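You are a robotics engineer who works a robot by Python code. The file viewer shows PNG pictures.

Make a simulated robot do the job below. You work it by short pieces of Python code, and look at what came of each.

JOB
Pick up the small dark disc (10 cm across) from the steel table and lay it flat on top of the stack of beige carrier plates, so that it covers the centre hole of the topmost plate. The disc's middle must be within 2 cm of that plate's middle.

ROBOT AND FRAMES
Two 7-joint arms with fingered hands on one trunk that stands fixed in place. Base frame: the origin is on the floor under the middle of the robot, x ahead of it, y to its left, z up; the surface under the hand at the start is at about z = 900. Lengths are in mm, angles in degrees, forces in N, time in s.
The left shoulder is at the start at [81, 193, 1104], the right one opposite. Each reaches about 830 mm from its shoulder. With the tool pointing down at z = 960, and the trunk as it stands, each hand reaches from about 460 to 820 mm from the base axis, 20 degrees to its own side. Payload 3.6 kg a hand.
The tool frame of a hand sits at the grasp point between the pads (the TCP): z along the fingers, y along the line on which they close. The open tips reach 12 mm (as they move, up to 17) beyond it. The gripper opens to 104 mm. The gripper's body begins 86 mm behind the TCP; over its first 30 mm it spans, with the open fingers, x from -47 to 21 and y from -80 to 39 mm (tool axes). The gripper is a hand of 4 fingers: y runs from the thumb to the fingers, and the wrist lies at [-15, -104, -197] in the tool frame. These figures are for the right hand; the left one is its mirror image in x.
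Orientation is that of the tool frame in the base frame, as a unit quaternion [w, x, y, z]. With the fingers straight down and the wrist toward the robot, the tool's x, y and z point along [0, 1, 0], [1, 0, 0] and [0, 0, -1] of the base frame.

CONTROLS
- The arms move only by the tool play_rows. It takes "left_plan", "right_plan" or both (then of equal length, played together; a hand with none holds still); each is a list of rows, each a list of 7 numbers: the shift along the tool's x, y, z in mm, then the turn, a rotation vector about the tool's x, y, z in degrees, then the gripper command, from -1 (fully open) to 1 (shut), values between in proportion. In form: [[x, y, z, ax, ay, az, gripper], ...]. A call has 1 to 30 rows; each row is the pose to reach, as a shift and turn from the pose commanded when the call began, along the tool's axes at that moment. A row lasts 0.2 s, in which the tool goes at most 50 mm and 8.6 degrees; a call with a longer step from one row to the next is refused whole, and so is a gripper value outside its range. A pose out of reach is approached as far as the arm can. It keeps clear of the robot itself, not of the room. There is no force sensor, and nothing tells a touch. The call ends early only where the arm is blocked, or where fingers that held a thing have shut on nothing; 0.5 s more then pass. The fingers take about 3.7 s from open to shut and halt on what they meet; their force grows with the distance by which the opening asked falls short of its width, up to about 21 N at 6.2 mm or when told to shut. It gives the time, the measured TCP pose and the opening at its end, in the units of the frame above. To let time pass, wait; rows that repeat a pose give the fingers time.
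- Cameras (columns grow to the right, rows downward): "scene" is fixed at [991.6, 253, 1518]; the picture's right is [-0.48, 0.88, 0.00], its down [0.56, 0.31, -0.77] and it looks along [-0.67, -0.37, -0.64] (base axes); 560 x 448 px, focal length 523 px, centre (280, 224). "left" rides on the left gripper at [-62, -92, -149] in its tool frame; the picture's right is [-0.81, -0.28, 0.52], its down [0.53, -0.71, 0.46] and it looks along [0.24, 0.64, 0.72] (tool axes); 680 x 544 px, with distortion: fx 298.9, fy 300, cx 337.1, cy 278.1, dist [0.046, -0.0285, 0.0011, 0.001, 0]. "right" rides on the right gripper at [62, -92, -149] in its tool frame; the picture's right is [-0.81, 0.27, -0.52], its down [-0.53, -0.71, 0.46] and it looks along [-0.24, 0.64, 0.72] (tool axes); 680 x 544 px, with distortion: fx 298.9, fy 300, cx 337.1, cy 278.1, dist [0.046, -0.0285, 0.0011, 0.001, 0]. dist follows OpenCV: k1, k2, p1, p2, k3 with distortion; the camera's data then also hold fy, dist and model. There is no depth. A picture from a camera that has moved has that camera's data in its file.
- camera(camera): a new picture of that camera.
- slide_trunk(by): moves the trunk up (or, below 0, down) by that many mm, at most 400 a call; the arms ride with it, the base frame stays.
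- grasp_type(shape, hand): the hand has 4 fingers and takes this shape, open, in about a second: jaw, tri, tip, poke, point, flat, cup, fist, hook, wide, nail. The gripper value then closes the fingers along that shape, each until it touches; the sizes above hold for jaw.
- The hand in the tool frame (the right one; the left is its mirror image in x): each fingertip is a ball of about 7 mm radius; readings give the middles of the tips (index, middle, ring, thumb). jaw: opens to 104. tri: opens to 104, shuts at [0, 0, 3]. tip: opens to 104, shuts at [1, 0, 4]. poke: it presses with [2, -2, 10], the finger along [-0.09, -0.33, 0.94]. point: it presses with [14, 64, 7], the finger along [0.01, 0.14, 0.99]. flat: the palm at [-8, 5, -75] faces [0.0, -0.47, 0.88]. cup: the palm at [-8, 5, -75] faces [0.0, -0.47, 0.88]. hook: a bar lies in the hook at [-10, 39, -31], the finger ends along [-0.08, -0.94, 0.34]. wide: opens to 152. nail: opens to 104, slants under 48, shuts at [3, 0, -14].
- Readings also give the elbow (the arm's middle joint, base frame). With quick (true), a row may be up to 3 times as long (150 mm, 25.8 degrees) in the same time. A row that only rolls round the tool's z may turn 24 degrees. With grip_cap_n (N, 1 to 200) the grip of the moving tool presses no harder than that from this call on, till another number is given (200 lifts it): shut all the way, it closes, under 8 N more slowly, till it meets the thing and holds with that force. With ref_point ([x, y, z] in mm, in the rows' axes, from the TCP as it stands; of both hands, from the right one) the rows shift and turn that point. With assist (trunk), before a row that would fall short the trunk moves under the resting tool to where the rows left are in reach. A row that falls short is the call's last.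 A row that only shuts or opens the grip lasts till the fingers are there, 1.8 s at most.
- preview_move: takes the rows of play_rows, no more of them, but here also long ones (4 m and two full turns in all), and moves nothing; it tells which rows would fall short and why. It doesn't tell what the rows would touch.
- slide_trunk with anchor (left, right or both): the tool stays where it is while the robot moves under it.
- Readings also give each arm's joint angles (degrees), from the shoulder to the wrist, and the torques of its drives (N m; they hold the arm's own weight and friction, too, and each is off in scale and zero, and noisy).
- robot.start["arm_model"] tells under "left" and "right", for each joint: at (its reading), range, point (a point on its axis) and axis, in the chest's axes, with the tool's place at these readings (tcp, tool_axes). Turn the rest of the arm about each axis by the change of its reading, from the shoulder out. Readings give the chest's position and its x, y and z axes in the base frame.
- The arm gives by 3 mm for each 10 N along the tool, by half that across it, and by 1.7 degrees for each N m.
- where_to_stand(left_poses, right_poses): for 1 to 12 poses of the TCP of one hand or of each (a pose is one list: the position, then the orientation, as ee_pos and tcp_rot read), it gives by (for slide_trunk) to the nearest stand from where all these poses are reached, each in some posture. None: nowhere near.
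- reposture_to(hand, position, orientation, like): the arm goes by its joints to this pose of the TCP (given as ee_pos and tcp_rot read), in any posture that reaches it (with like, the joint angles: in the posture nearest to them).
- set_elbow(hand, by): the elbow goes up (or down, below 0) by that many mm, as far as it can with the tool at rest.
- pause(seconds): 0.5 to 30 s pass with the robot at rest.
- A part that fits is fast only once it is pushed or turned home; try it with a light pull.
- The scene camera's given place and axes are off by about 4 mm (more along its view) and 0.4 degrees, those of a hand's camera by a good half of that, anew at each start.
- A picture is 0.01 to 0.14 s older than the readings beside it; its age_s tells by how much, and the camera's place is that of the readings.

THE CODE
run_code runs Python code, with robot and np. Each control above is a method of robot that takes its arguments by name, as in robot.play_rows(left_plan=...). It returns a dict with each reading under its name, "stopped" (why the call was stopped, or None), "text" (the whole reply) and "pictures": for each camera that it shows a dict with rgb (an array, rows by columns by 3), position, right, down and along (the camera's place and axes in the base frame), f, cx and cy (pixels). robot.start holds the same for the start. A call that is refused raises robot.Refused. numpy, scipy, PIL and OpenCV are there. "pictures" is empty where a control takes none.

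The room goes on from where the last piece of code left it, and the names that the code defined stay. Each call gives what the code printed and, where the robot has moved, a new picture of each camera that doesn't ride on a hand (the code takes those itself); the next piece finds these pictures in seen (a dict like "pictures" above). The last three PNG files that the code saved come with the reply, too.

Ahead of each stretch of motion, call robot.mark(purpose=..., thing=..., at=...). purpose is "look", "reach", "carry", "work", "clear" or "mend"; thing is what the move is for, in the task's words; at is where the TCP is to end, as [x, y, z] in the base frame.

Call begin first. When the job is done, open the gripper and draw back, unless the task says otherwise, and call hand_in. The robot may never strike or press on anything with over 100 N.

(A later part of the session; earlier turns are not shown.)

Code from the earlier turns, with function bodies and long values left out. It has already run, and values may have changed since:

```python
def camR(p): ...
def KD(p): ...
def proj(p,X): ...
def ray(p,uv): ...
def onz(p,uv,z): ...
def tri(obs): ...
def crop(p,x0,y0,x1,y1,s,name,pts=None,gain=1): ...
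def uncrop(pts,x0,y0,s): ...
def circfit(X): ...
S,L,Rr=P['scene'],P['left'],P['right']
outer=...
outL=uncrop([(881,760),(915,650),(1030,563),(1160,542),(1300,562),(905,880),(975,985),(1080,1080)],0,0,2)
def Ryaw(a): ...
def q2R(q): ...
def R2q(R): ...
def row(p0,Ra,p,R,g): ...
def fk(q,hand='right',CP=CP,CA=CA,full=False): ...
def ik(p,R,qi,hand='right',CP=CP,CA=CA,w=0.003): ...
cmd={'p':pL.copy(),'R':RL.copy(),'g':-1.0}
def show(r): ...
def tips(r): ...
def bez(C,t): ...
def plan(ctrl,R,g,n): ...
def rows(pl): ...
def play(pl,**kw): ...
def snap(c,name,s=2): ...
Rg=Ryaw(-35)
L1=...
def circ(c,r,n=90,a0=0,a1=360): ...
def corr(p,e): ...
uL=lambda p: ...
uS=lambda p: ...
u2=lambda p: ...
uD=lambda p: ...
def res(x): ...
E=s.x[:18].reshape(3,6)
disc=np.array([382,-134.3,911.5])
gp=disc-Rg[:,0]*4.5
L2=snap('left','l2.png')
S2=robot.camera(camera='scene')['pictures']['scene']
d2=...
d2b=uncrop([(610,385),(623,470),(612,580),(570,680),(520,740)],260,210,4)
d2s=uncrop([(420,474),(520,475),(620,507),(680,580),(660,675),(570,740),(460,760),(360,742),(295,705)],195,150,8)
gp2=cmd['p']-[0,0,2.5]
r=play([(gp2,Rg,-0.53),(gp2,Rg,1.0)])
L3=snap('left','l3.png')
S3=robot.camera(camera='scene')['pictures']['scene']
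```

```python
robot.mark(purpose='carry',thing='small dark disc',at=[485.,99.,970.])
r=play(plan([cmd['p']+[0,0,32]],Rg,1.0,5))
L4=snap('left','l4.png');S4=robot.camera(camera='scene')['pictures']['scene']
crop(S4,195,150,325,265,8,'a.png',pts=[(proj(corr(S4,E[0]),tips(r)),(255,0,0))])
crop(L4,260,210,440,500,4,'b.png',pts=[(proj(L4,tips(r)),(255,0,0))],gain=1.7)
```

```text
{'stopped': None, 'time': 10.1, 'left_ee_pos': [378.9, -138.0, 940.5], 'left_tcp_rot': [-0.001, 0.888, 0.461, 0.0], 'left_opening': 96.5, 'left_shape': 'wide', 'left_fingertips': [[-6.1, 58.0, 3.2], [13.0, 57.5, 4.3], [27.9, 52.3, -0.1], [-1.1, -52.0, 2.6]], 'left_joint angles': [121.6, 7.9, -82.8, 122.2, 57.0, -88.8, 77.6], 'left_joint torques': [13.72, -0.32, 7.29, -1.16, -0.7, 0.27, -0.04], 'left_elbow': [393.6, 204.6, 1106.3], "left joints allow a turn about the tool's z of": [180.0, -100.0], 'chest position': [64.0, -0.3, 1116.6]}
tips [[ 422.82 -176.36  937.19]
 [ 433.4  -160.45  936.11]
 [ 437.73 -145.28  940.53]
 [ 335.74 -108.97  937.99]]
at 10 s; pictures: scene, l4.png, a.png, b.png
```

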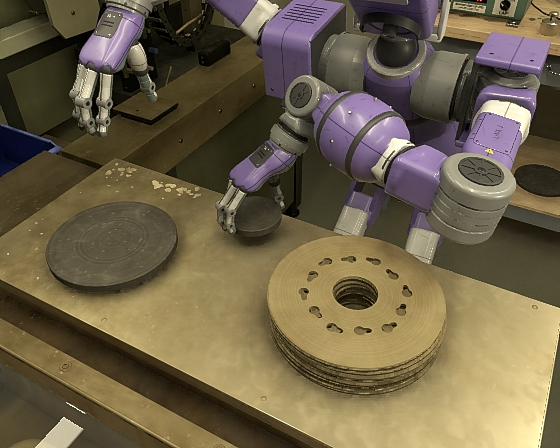

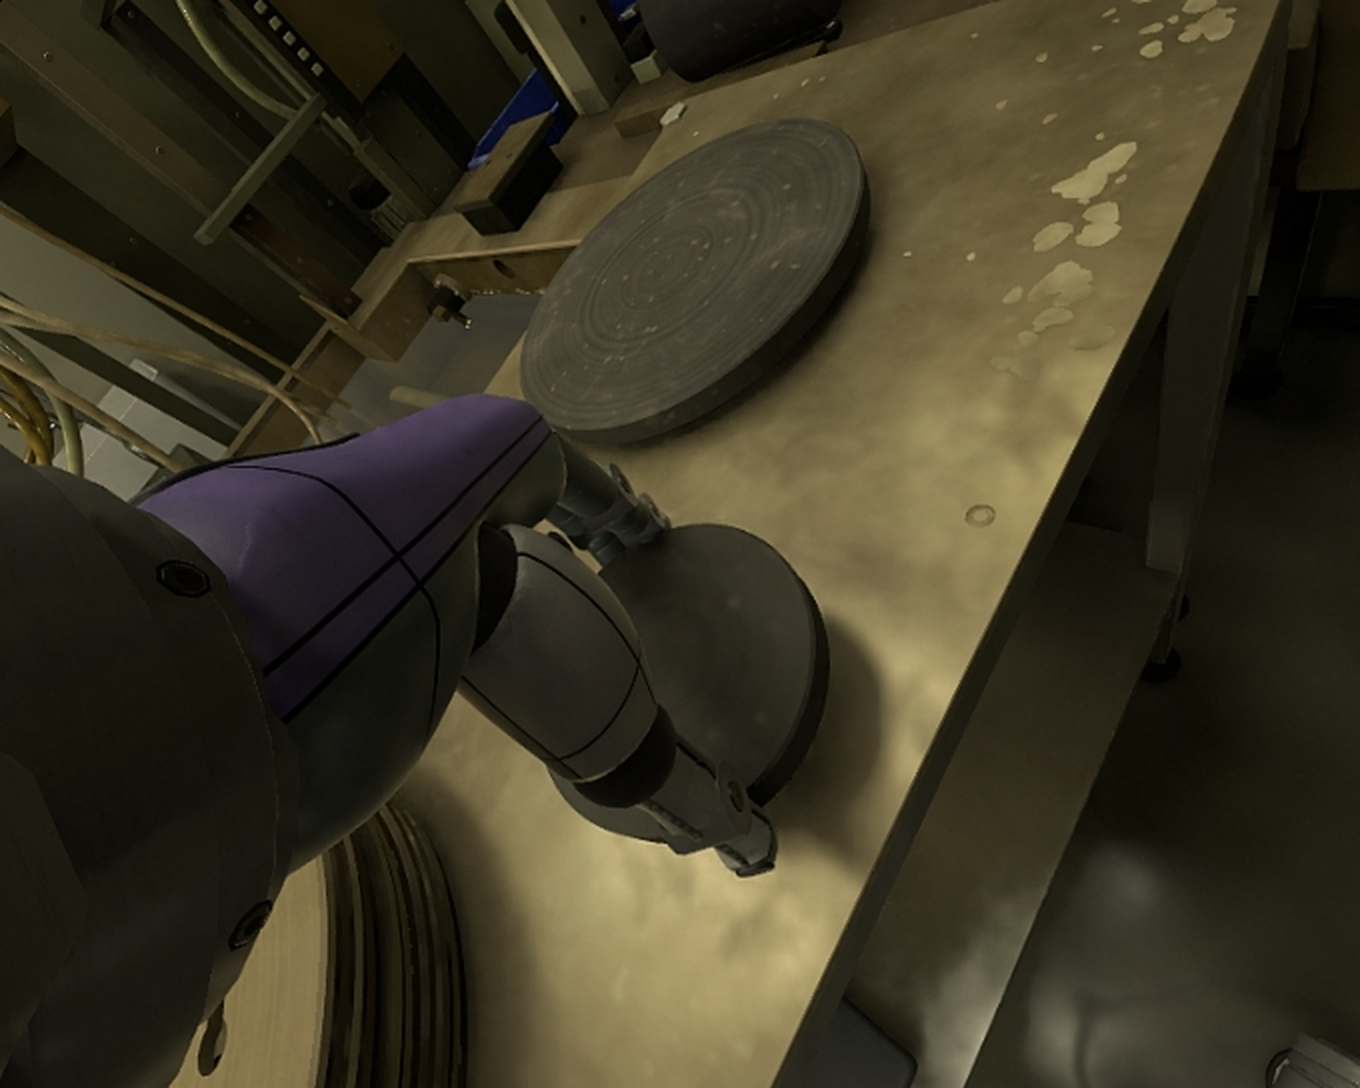

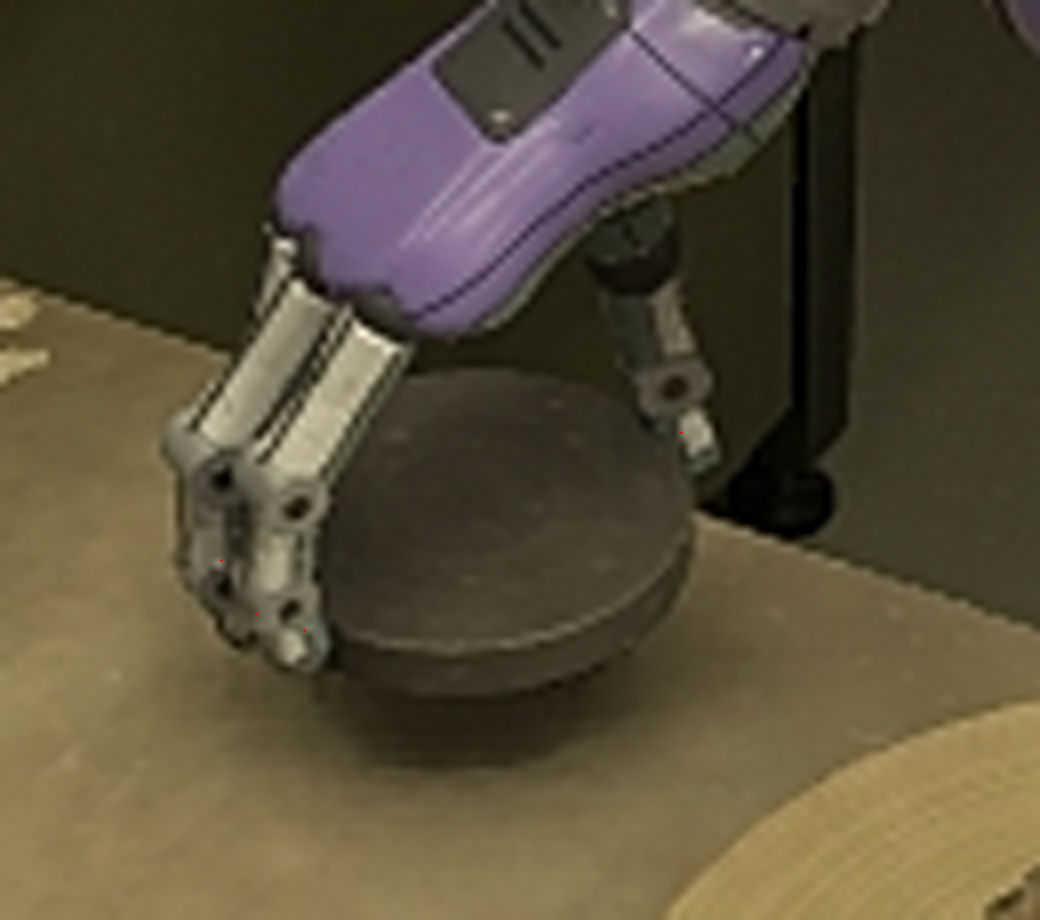

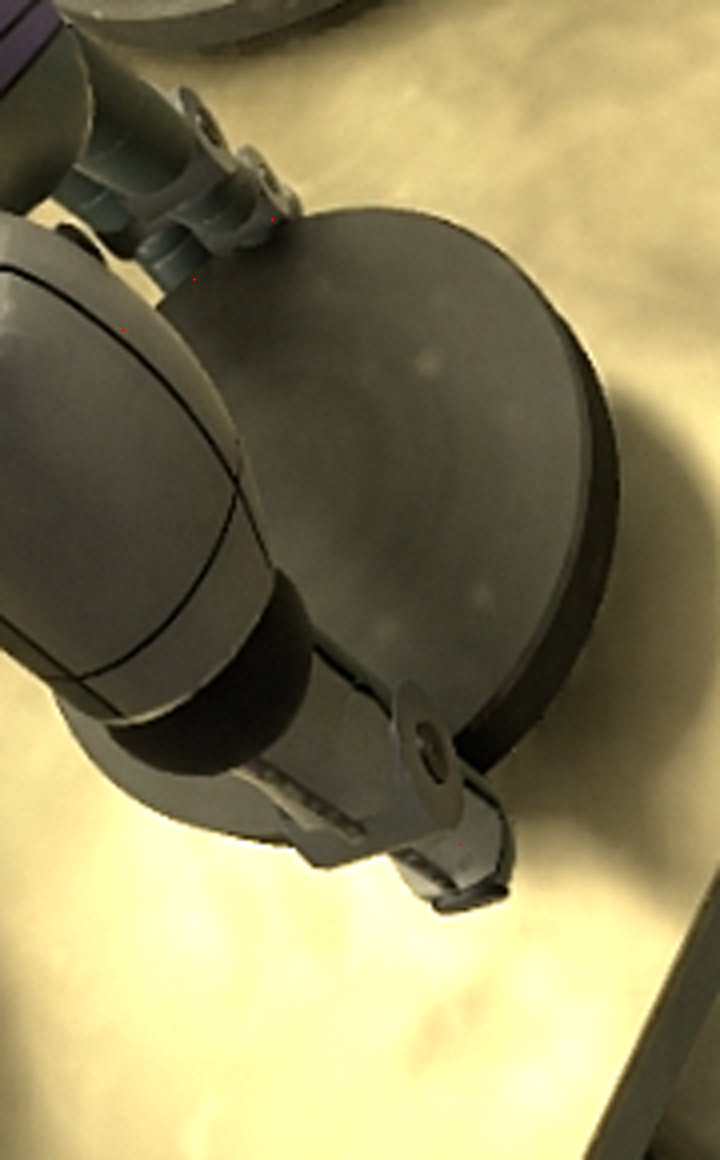

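```python
stack=np.array([492.4,100.2])
hov=np.array([485.5,99,990.])
pl=plan([cmd['p']+[0,0,85],(430,-20,1020),hov+[0,0,28],hov],Rg,1.0,16)
clr=[(round(np.linalg.norm(p[:2]+[7,1.3]-stack)-128-65),round(p[2]-13-966)) for p,_,_ in pl];print(clr)
pv=robot.preview_move(left_plan=rows(pl));print(pv['text'])
if 'every row' in pv['text'] and all(a>10 or b>8 for a,b in clr):
    r=play(pl)
    L5=snap('left','l5.png');S5=robot.camera(camera='scene')['pictures']['scene']
    crop(S5,255,195,460,405,5,'a.png',pts=[(proj(corr(S5,E[0]),tips(r)),(255,0,0))])
    crop(L5,230,170,540,544,3,'b.png',pts=[(proj(L5,tips(r)),(255,0,0)),(proj(L5,circ(np.r_[stack,958.5],127.2,200)),(0,255,0))],gain=1.2)
```

```text
[(66, -36), (66, -27), (61, -14), (51, 1), (32, 15), (8, 25), (-20, 31), (-49, 34), (-79, 35), (-107, 35), (-133, 33), (-156, 30), (-174, 26), (-187, 20), (-193, 14), (-193, 11)]
every row is in reach
left fingertips at the last pose, as now bent (base frame): [[529.0, 61.0, 987.0], [539.0, 76.0, 986.0], [545.0, 92.0, 990.0], [442.0, 128.0, 987.0]]
{'stopped': None, 'time': 13.8, 'left_ee_pos': [486.0, 97.8, 989.9], 'left_tcp_rot': [-0.001, 0.888, 0.461, 0.0], 'left_opening': 96.1, 'left_shape': 'wide', 'left_fingertips': [[-5.8, 57.0, 3.1], [11.3, 56.2, 3.6], [27.7, 52.2, 0.6], [0.1, -52.5, 3.2]], 'left_joint angles': [118.3, 51.9, -68.2, 122.8, 76.6, -76.8, 35.8], 'left_joint torques': [12.8, -0.41, 7.07, -0.77, -0.42, 0.92, 0.0], 'left_elbow': [294.1, 422.2, 1098.8], "left joints allow a turn about the tool's z of": [190.0, -160.0], 'chest position': [63.5, -1.0, 1115.1]}
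tips [[529.28  60.26 986.69]
 [538.46  74.71 986.21]
 [544.63  90.42 989.23]
 [443.12 128.1  986.79]]
at 14 s; pictures: scene, l5.png, a.png, b.png
```

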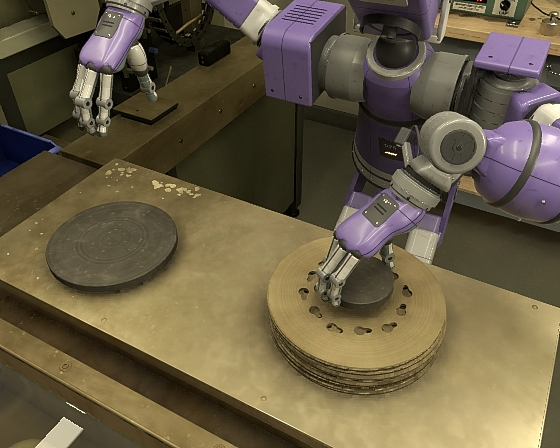

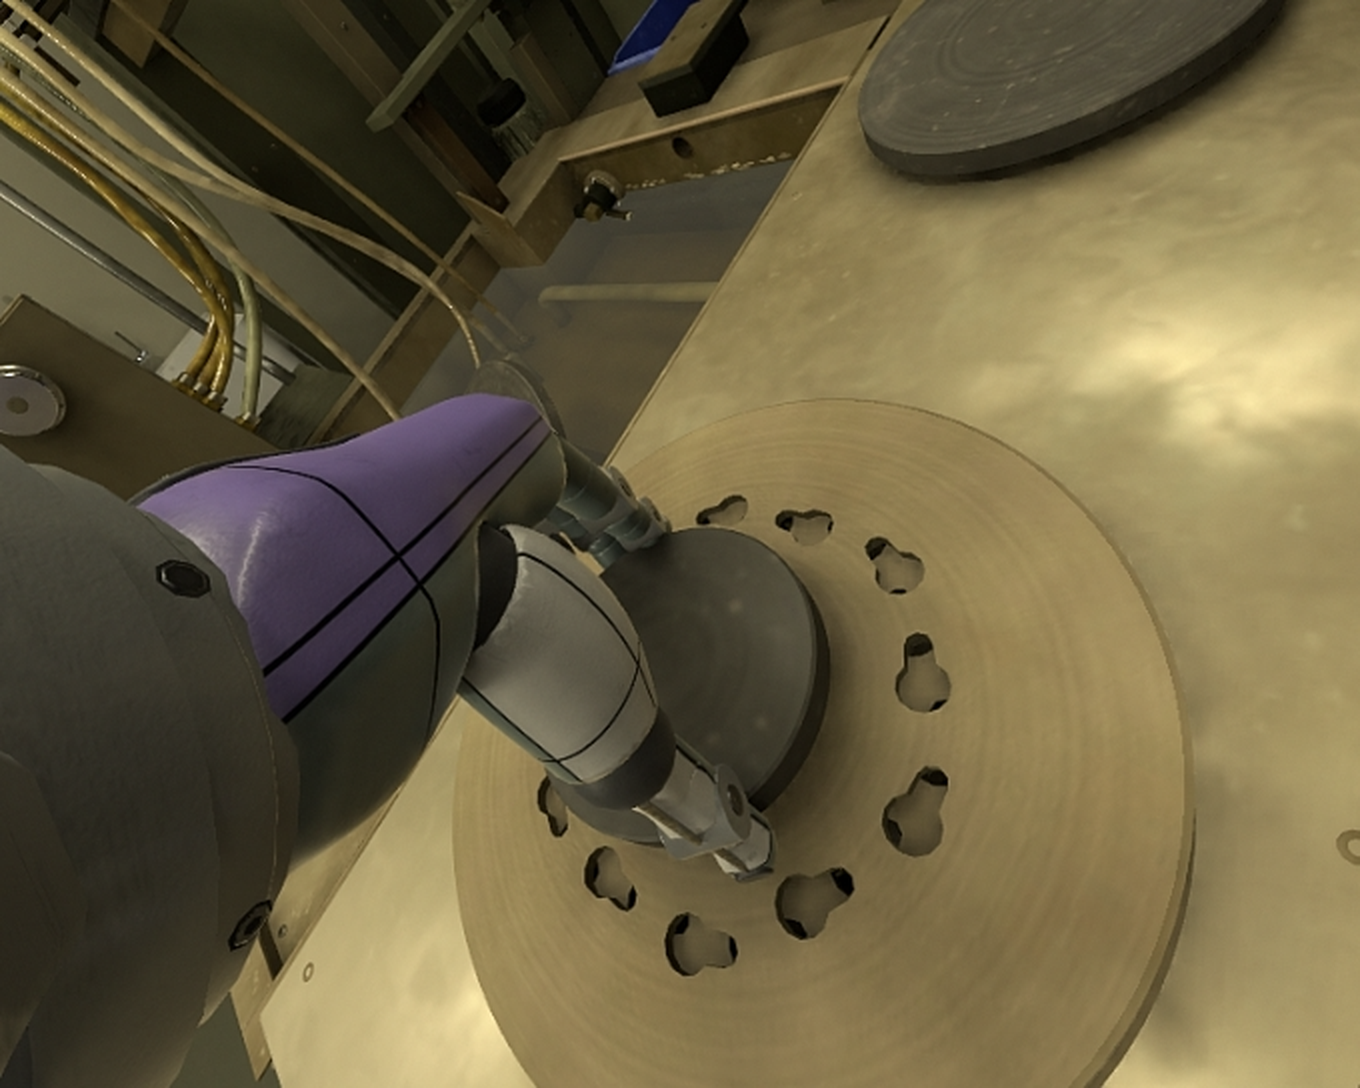

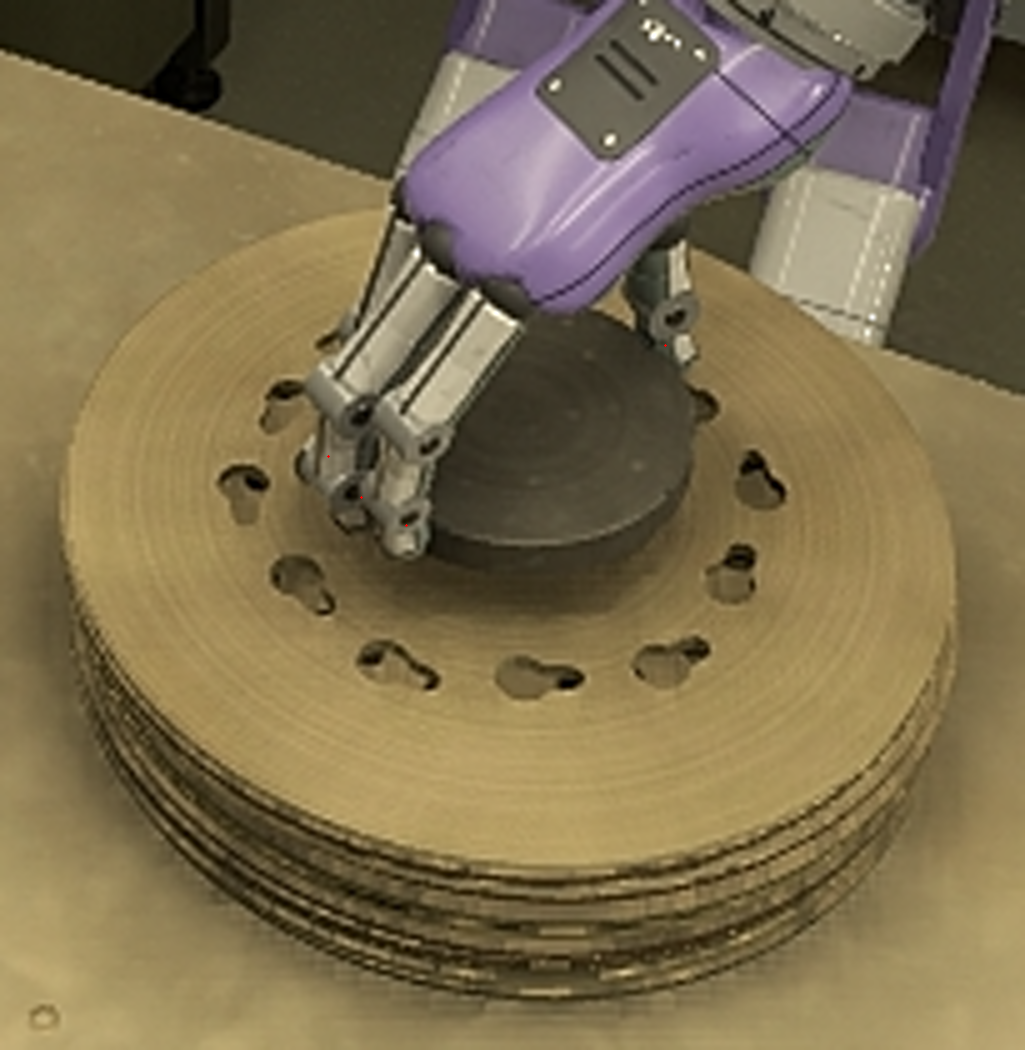

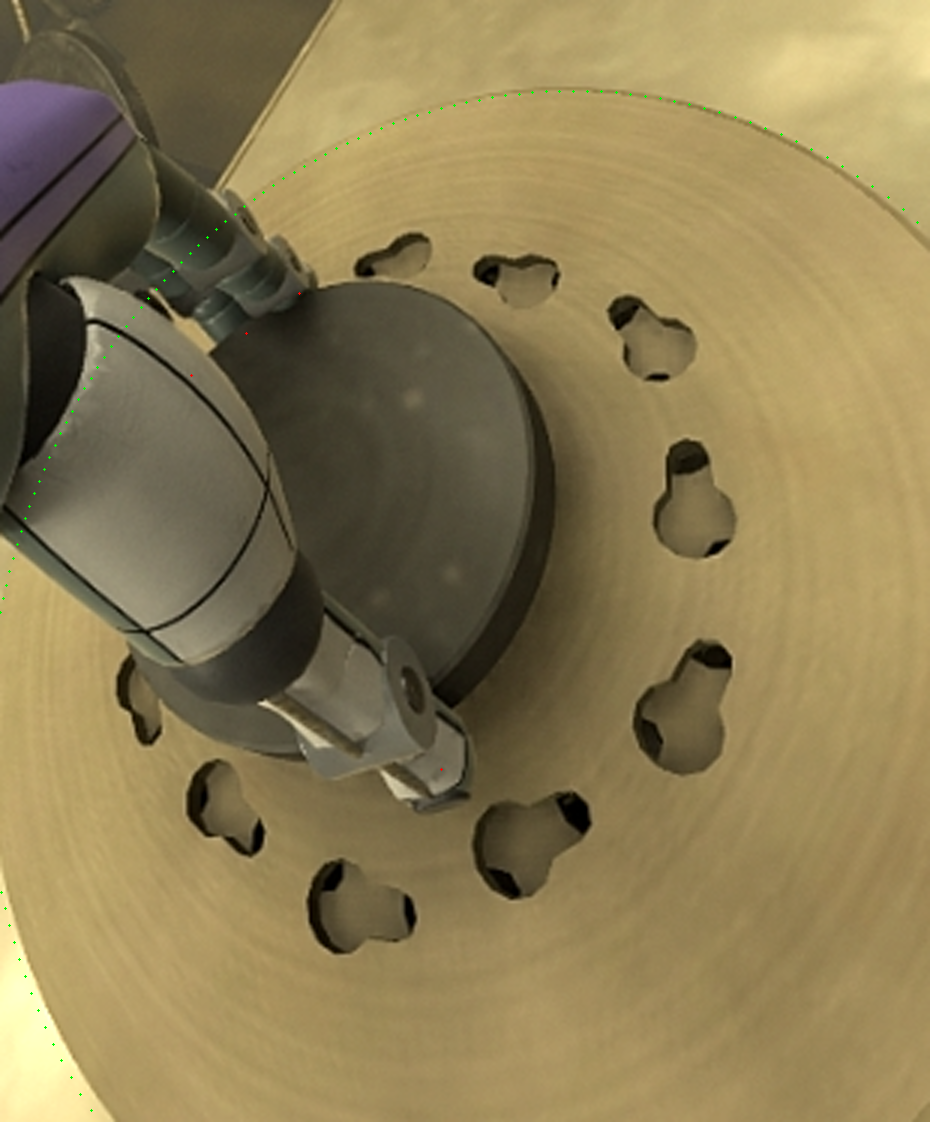

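```python
o5=np.r_[uncrop([(300,165),(420,108),(580,88),(740,120),(900,218),(20,935),(100,1105)],230,170,3),uncrop([(1150,615),(1183,780),(1170,900),(1120,1020),(453,820)],0,0,2)]
for z in (954,956,958,960,962):
    print(z,circfit(onz(L5,o5,z)),circfit(onz(L,outL,z)),'|',circfit(onz(corr(L5,E[1]),o5,z)),circfit(onz(corr(L,E[1]),outL,z)),circfit(onz(corr(S,E[0]),outer,z)))
d5=uncrop([(212,350),(260,312),(320,288),(370,281),(430,292),(480,326),(522,390),(535,470),(525,550),(495,620),(455,675),(280,756),(220,742),(175,715),(140,672)],230,170,3)
for z in (984,986,988,990,992): print(z,circfit(onz(L5,d5,z)),circfit(onz(corr(L5,E[1]),d5,z)))
d5s=uncrop([(600,316),(650,345),(685,385),(694,425),(680,478),(630,525),(550,545),(490,542),(440,526)],255,195,5)
for z in (988,990): print(circfit(onz(corr(S5,E[0]),d5s,z)))
```

```text
954 [498.6   98.57 129.05   0.51] [493.51  98.48 129.63   0.42] | [497.24 100.15 129.65   0.53] [490.91  98.39 130.01   0.42] [488.79 100.24 127.86   0.59]
956 [497.28  98.6  127.66   0.51] [493.28  98.8  128.94   0.42] | [495.93 100.18 128.26   0.53] [490.67  98.71 129.31   0.42] [490.59 100.78 127.4    0.59]
958 [495.97  98.63 126.27   0.5 ] [493.04  99.12 128.25   0.42] | [494.62 100.21 126.87   0.52] [490.44  99.03 128.62   0.42] [492.39 101.32 126.95   0.59]
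960 [494.65  98.66 124.88   0.5 ] [492.81  99.44 127.55   0.41] | [493.3  100.24 125.48   0.52] [490.21  99.35 127.92   0.41] [494.19 101.86 126.5    0.59]
962 [493.33  98.68 123.49   0.49] [492.57  99.76 126.86   0.41] | [491.99 100.27 124.09   0.51] [489.97  99.67 127.23   0.41] [495.99 102.4  126.04   0.58]
984 [499.87 100.66  52.04   0.3 ] [498.72 102.28  52.33   0.3 ]
986 [498.28 100.67  51.37   0.3 ] [497.13 102.29  51.66   0.29]
988 [496.69 100.68  50.7    0.29] [495.55 102.3   50.99   0.29]
990 [495.11 100.69  50.03   0.29] [493.97 102.3   50.32   0.29]
992 [493.52 100.69  49.36   0.29] [492.38 102.31  49.66   0.28]
[489.99 100.61  49.52   0.44]
[491.9  101.19  49.34   0.44]
at 14 s; pictures: none, as the robot has not moved
```

```python
put=cmd['p']+[1.3,-1.3,-23]
r=play(plan([put+[0,0,10],put],Rg,1.0,6))
print(put)
L6=snap('left','l6.png');S6=robot.camera(camera='scene')['pictures']['scene']
crop(S6,295,225,425,350,8,'a.png')
```

```text
{'stopped': None, 'time': 15.5, 'left_ee_pos': [486.3, 96.9, 970.9], 'left_tcp_rot': [0.005, 0.887, 0.461, 0.002], 'left_opening': 96.0, 'left_shape': 'wide', 'left_fingertips': [[-5.8, 57.0, 3.1], [11.3, 56.2, 3.6], [27.8, 52.3, -0.3], [0.1, -52.5, 3.2]], 'left_joint angles': [115.6, 52.5, -69.0, 123.9, 73.3, -74.5, 36.3], 'left_joint torques': [10.34, -0.51, 4.68, -0.55, -0.04, 0.33, -0.05], 'left_elbow': [293.5, 425.9, 1089.3], "left joints allow a turn about the tool's z of": [190.0, -160.0], 'chest position': [63.3, 1.2, 1114.1]}
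tips [[529.64  59.38 968.42]
 [538.81  73.83 967.89]
 [545.07  89.6  971.73]
 [443.42 127.13 967.14]]
[486.8  97.7 967. ]
at 15 s; pictures: scene, l6.png, a.png
```

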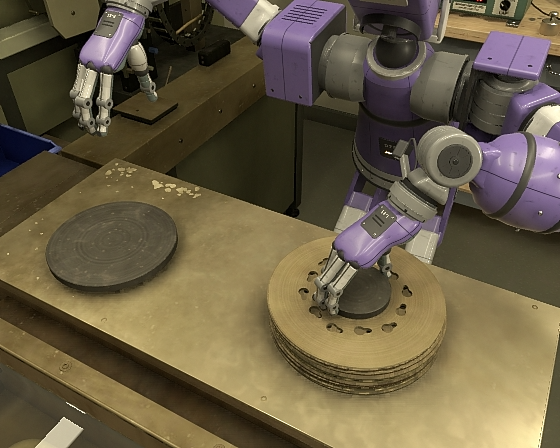

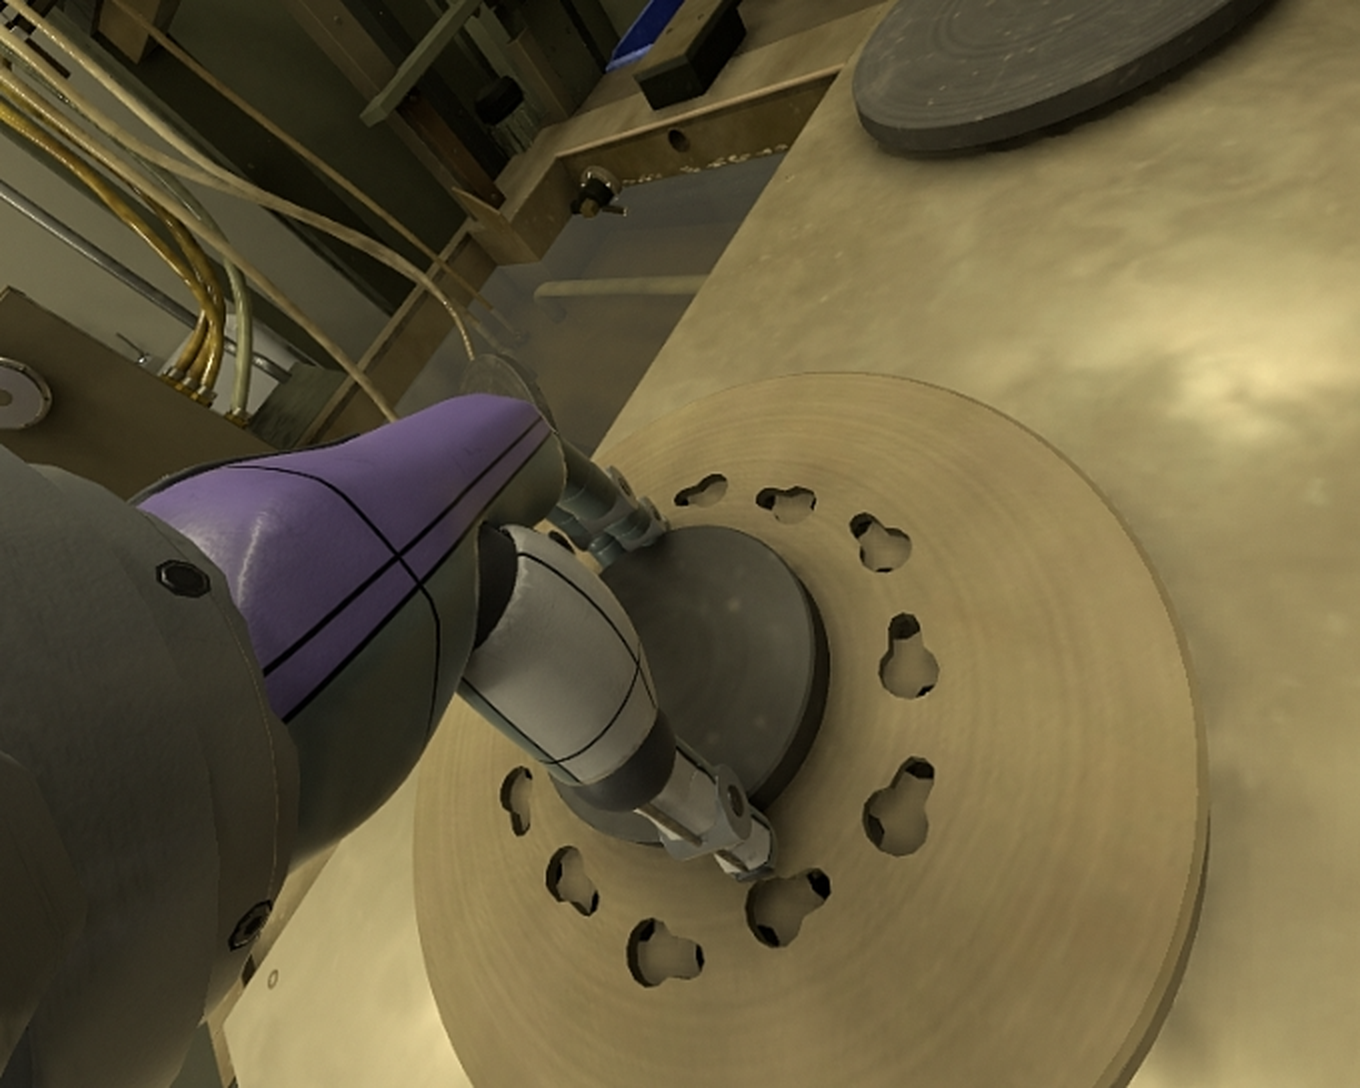

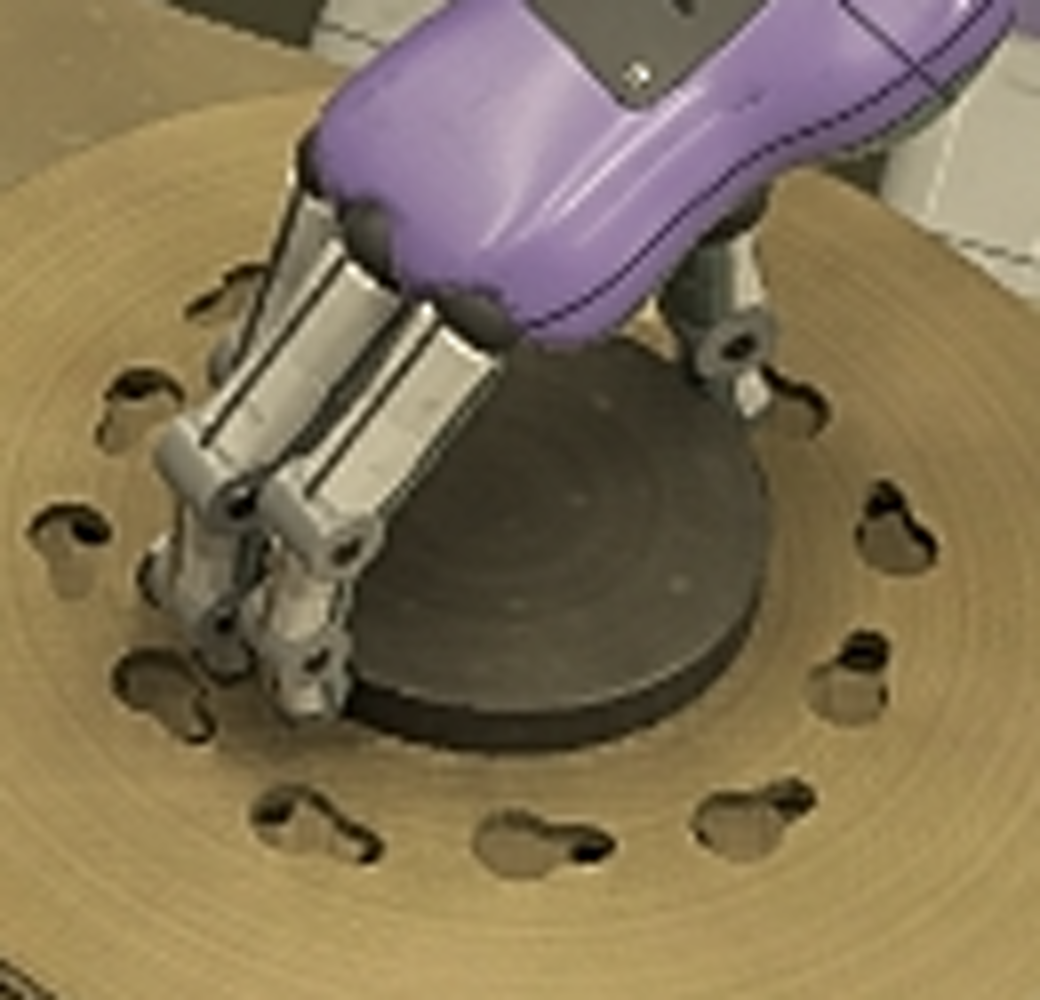

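```python
end=np.array([500,150,1100.])
robot.mark(purpose='clear',thing='small dark disc',at=[float(v) for v in end])
pe=cmd['p']+[0,0,4]
r=play([(pe,Rg,1.0),(pe,Rg,-0.68)])
if r['left_opening']>118:
    pl=plan([cmd['p']+[0,0,60],cmd['p']+[0,0,90],end],Rg,-0.68,9)
    pv=robot.preview_move(left_plan=rows(pl));print(pv['text'])
    if 'every row' in pv['text']: r=play(pl)
L7=snap('left','l7.png');S7=robot.camera(camera='scene')['pictures']['scene']
Sc=corr(S7,E[0])
crop(S7,255,225,460,405,6,'a.png',pts=[(proj(Sc,circ([492.8,101,958.5+12.5],50)),(255,0,0)),(outer,(0,255,0))])
```

```text
{'stopped': None, 'time': 21.2, 'left_ee_pos': [486.1, 97.9, 971.4], 'left_tcp_rot': [0.0, 0.887, 0.461, 0.001], 'left_opening': 122.2, 'left_shape': 'wide', 'left_fingertips': [[-5.8, 70.6, -2.1], [11.7, 71.4, -4.0], [27.8, 71.9, -6.4], [-0.5, -71.0, -5.5]], 'left_joint angles': [116.0, 52.1, -69.0, 123.5, 73.9, -75.3, 36.2], 'left_joint torques': [12.89, 0.06, 6.62, -0.58, -0.27, 0.67, -0.05], 'left_elbow': [291.9, 420.9, 1089.2], "left joints allow a turn about the tool's z of": [190.0, -160.0], 'chest position': [63.7, 1.1, 1114.0]}
tips [[540.54  52.58 973.55]
 [551.25  66.44 975.49]
 [560.91  79.33 977.92]
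 [427.7  138.29 976.83]]
every row is in reach
left fingertips at the last pose, as now bent (base frame): [[554.0, 105.0, 1102.0], [564.0, 119.0, 1104.0], [575.0, 132.0, 1107.0], [442.0, 191.0, 1105.0]]
{'stopped': None, 'time': 23.5, 'left_ee_pos': [498.6, 148.1, 1100.0], 'left_tcp_rot': [0.0, 0.887, 0.461, 0.0], 'left_opening': 122.2, 'left_shape': 'wide', 'left_fingertips': [[-6.7, 68.9, -1.4], [11.7, 71.4, -4.0], [27.8, 71.9, -6.4], [-0.5, -71.0, -5.5]], 'left_joint angles': [128.8, 52.6, -60.3, 109.8, 91.0, -87.4, 23.8], 'left_joint torques': [13.23, -1.88, 6.12, -1.27, -0.22, 0.68, 0.01], 'left_elbow': [286.5, 425.5, 1139.9], "left joints allow a turn about the tool's z of": [110.0, -150.0], 'chest position': [63.7, 1.1, 1114.4]}
tips [[ 551.14  103.02 1101.4 ]
 [ 563.76  116.64 1104.  ]
 [ 573.42  129.53 1106.4 ]
 [ 440.21  188.49 1105.5 ]]
at 23 s; pictures: scene, l7.png, a.png
```

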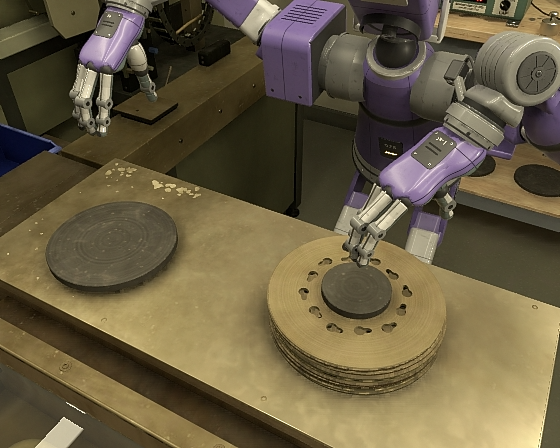

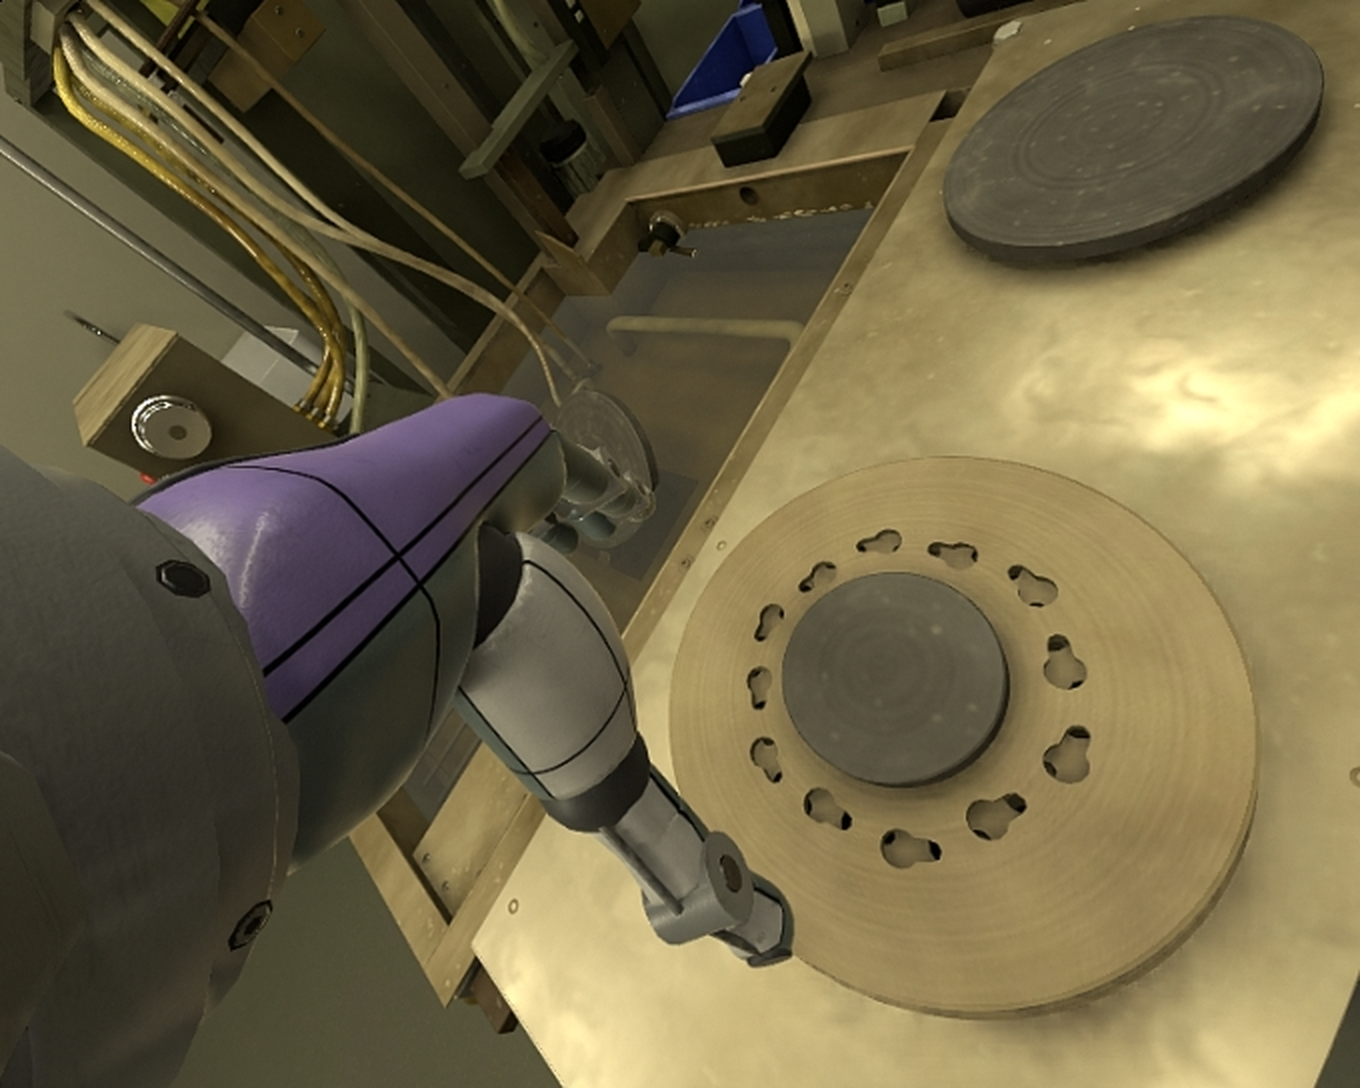

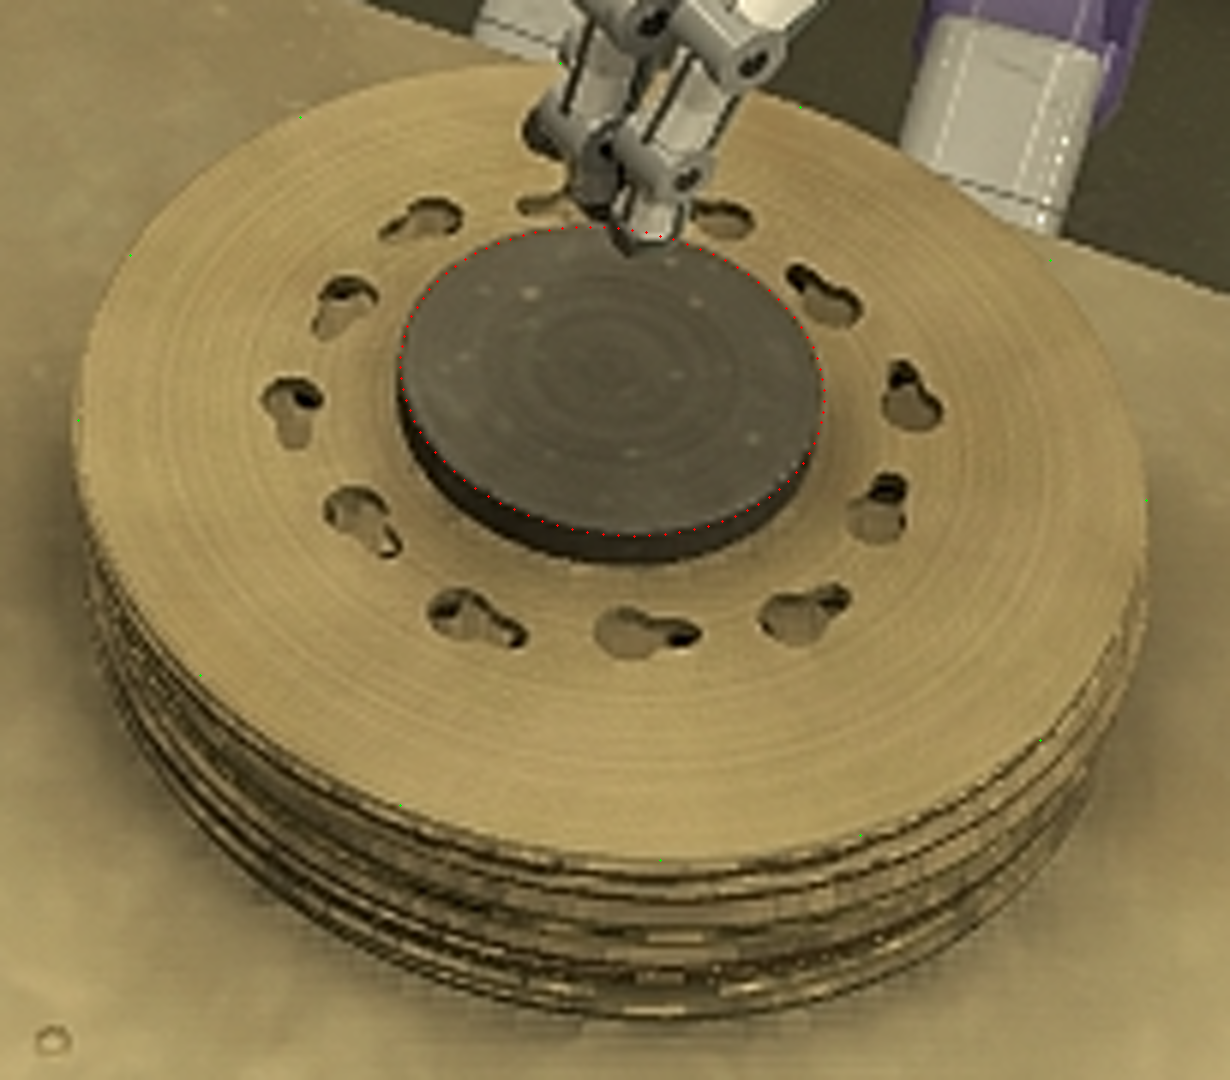

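```python
d7=uncrop([(782,672),(805,613),(850,580),(895,572),(960,594),(1004,670),(985,735),(900,783),(830,760),(795,720)],0,0,2)
o7=uncrop([(669,715),(700,603),(800,497),(950,456),(1100,492),(1215,610),(1255,750),(1200,905),(1000,1012),(860,993)],0,0,2)
a=circfit(onz(L7,d7,971));b=circfit(onz(L7,o7,958.5));print(a,b,np.linalg.norm(a[:2]-b[:2]))
```

```text
[495.5   99.63  49.54   0.58] [494.24 100.2  125.99   1.19] 1.382931668593928
at 23 s; pictures: none, as the robot has not moved
```

Request:
hand_in()

```text
Handed in.
```

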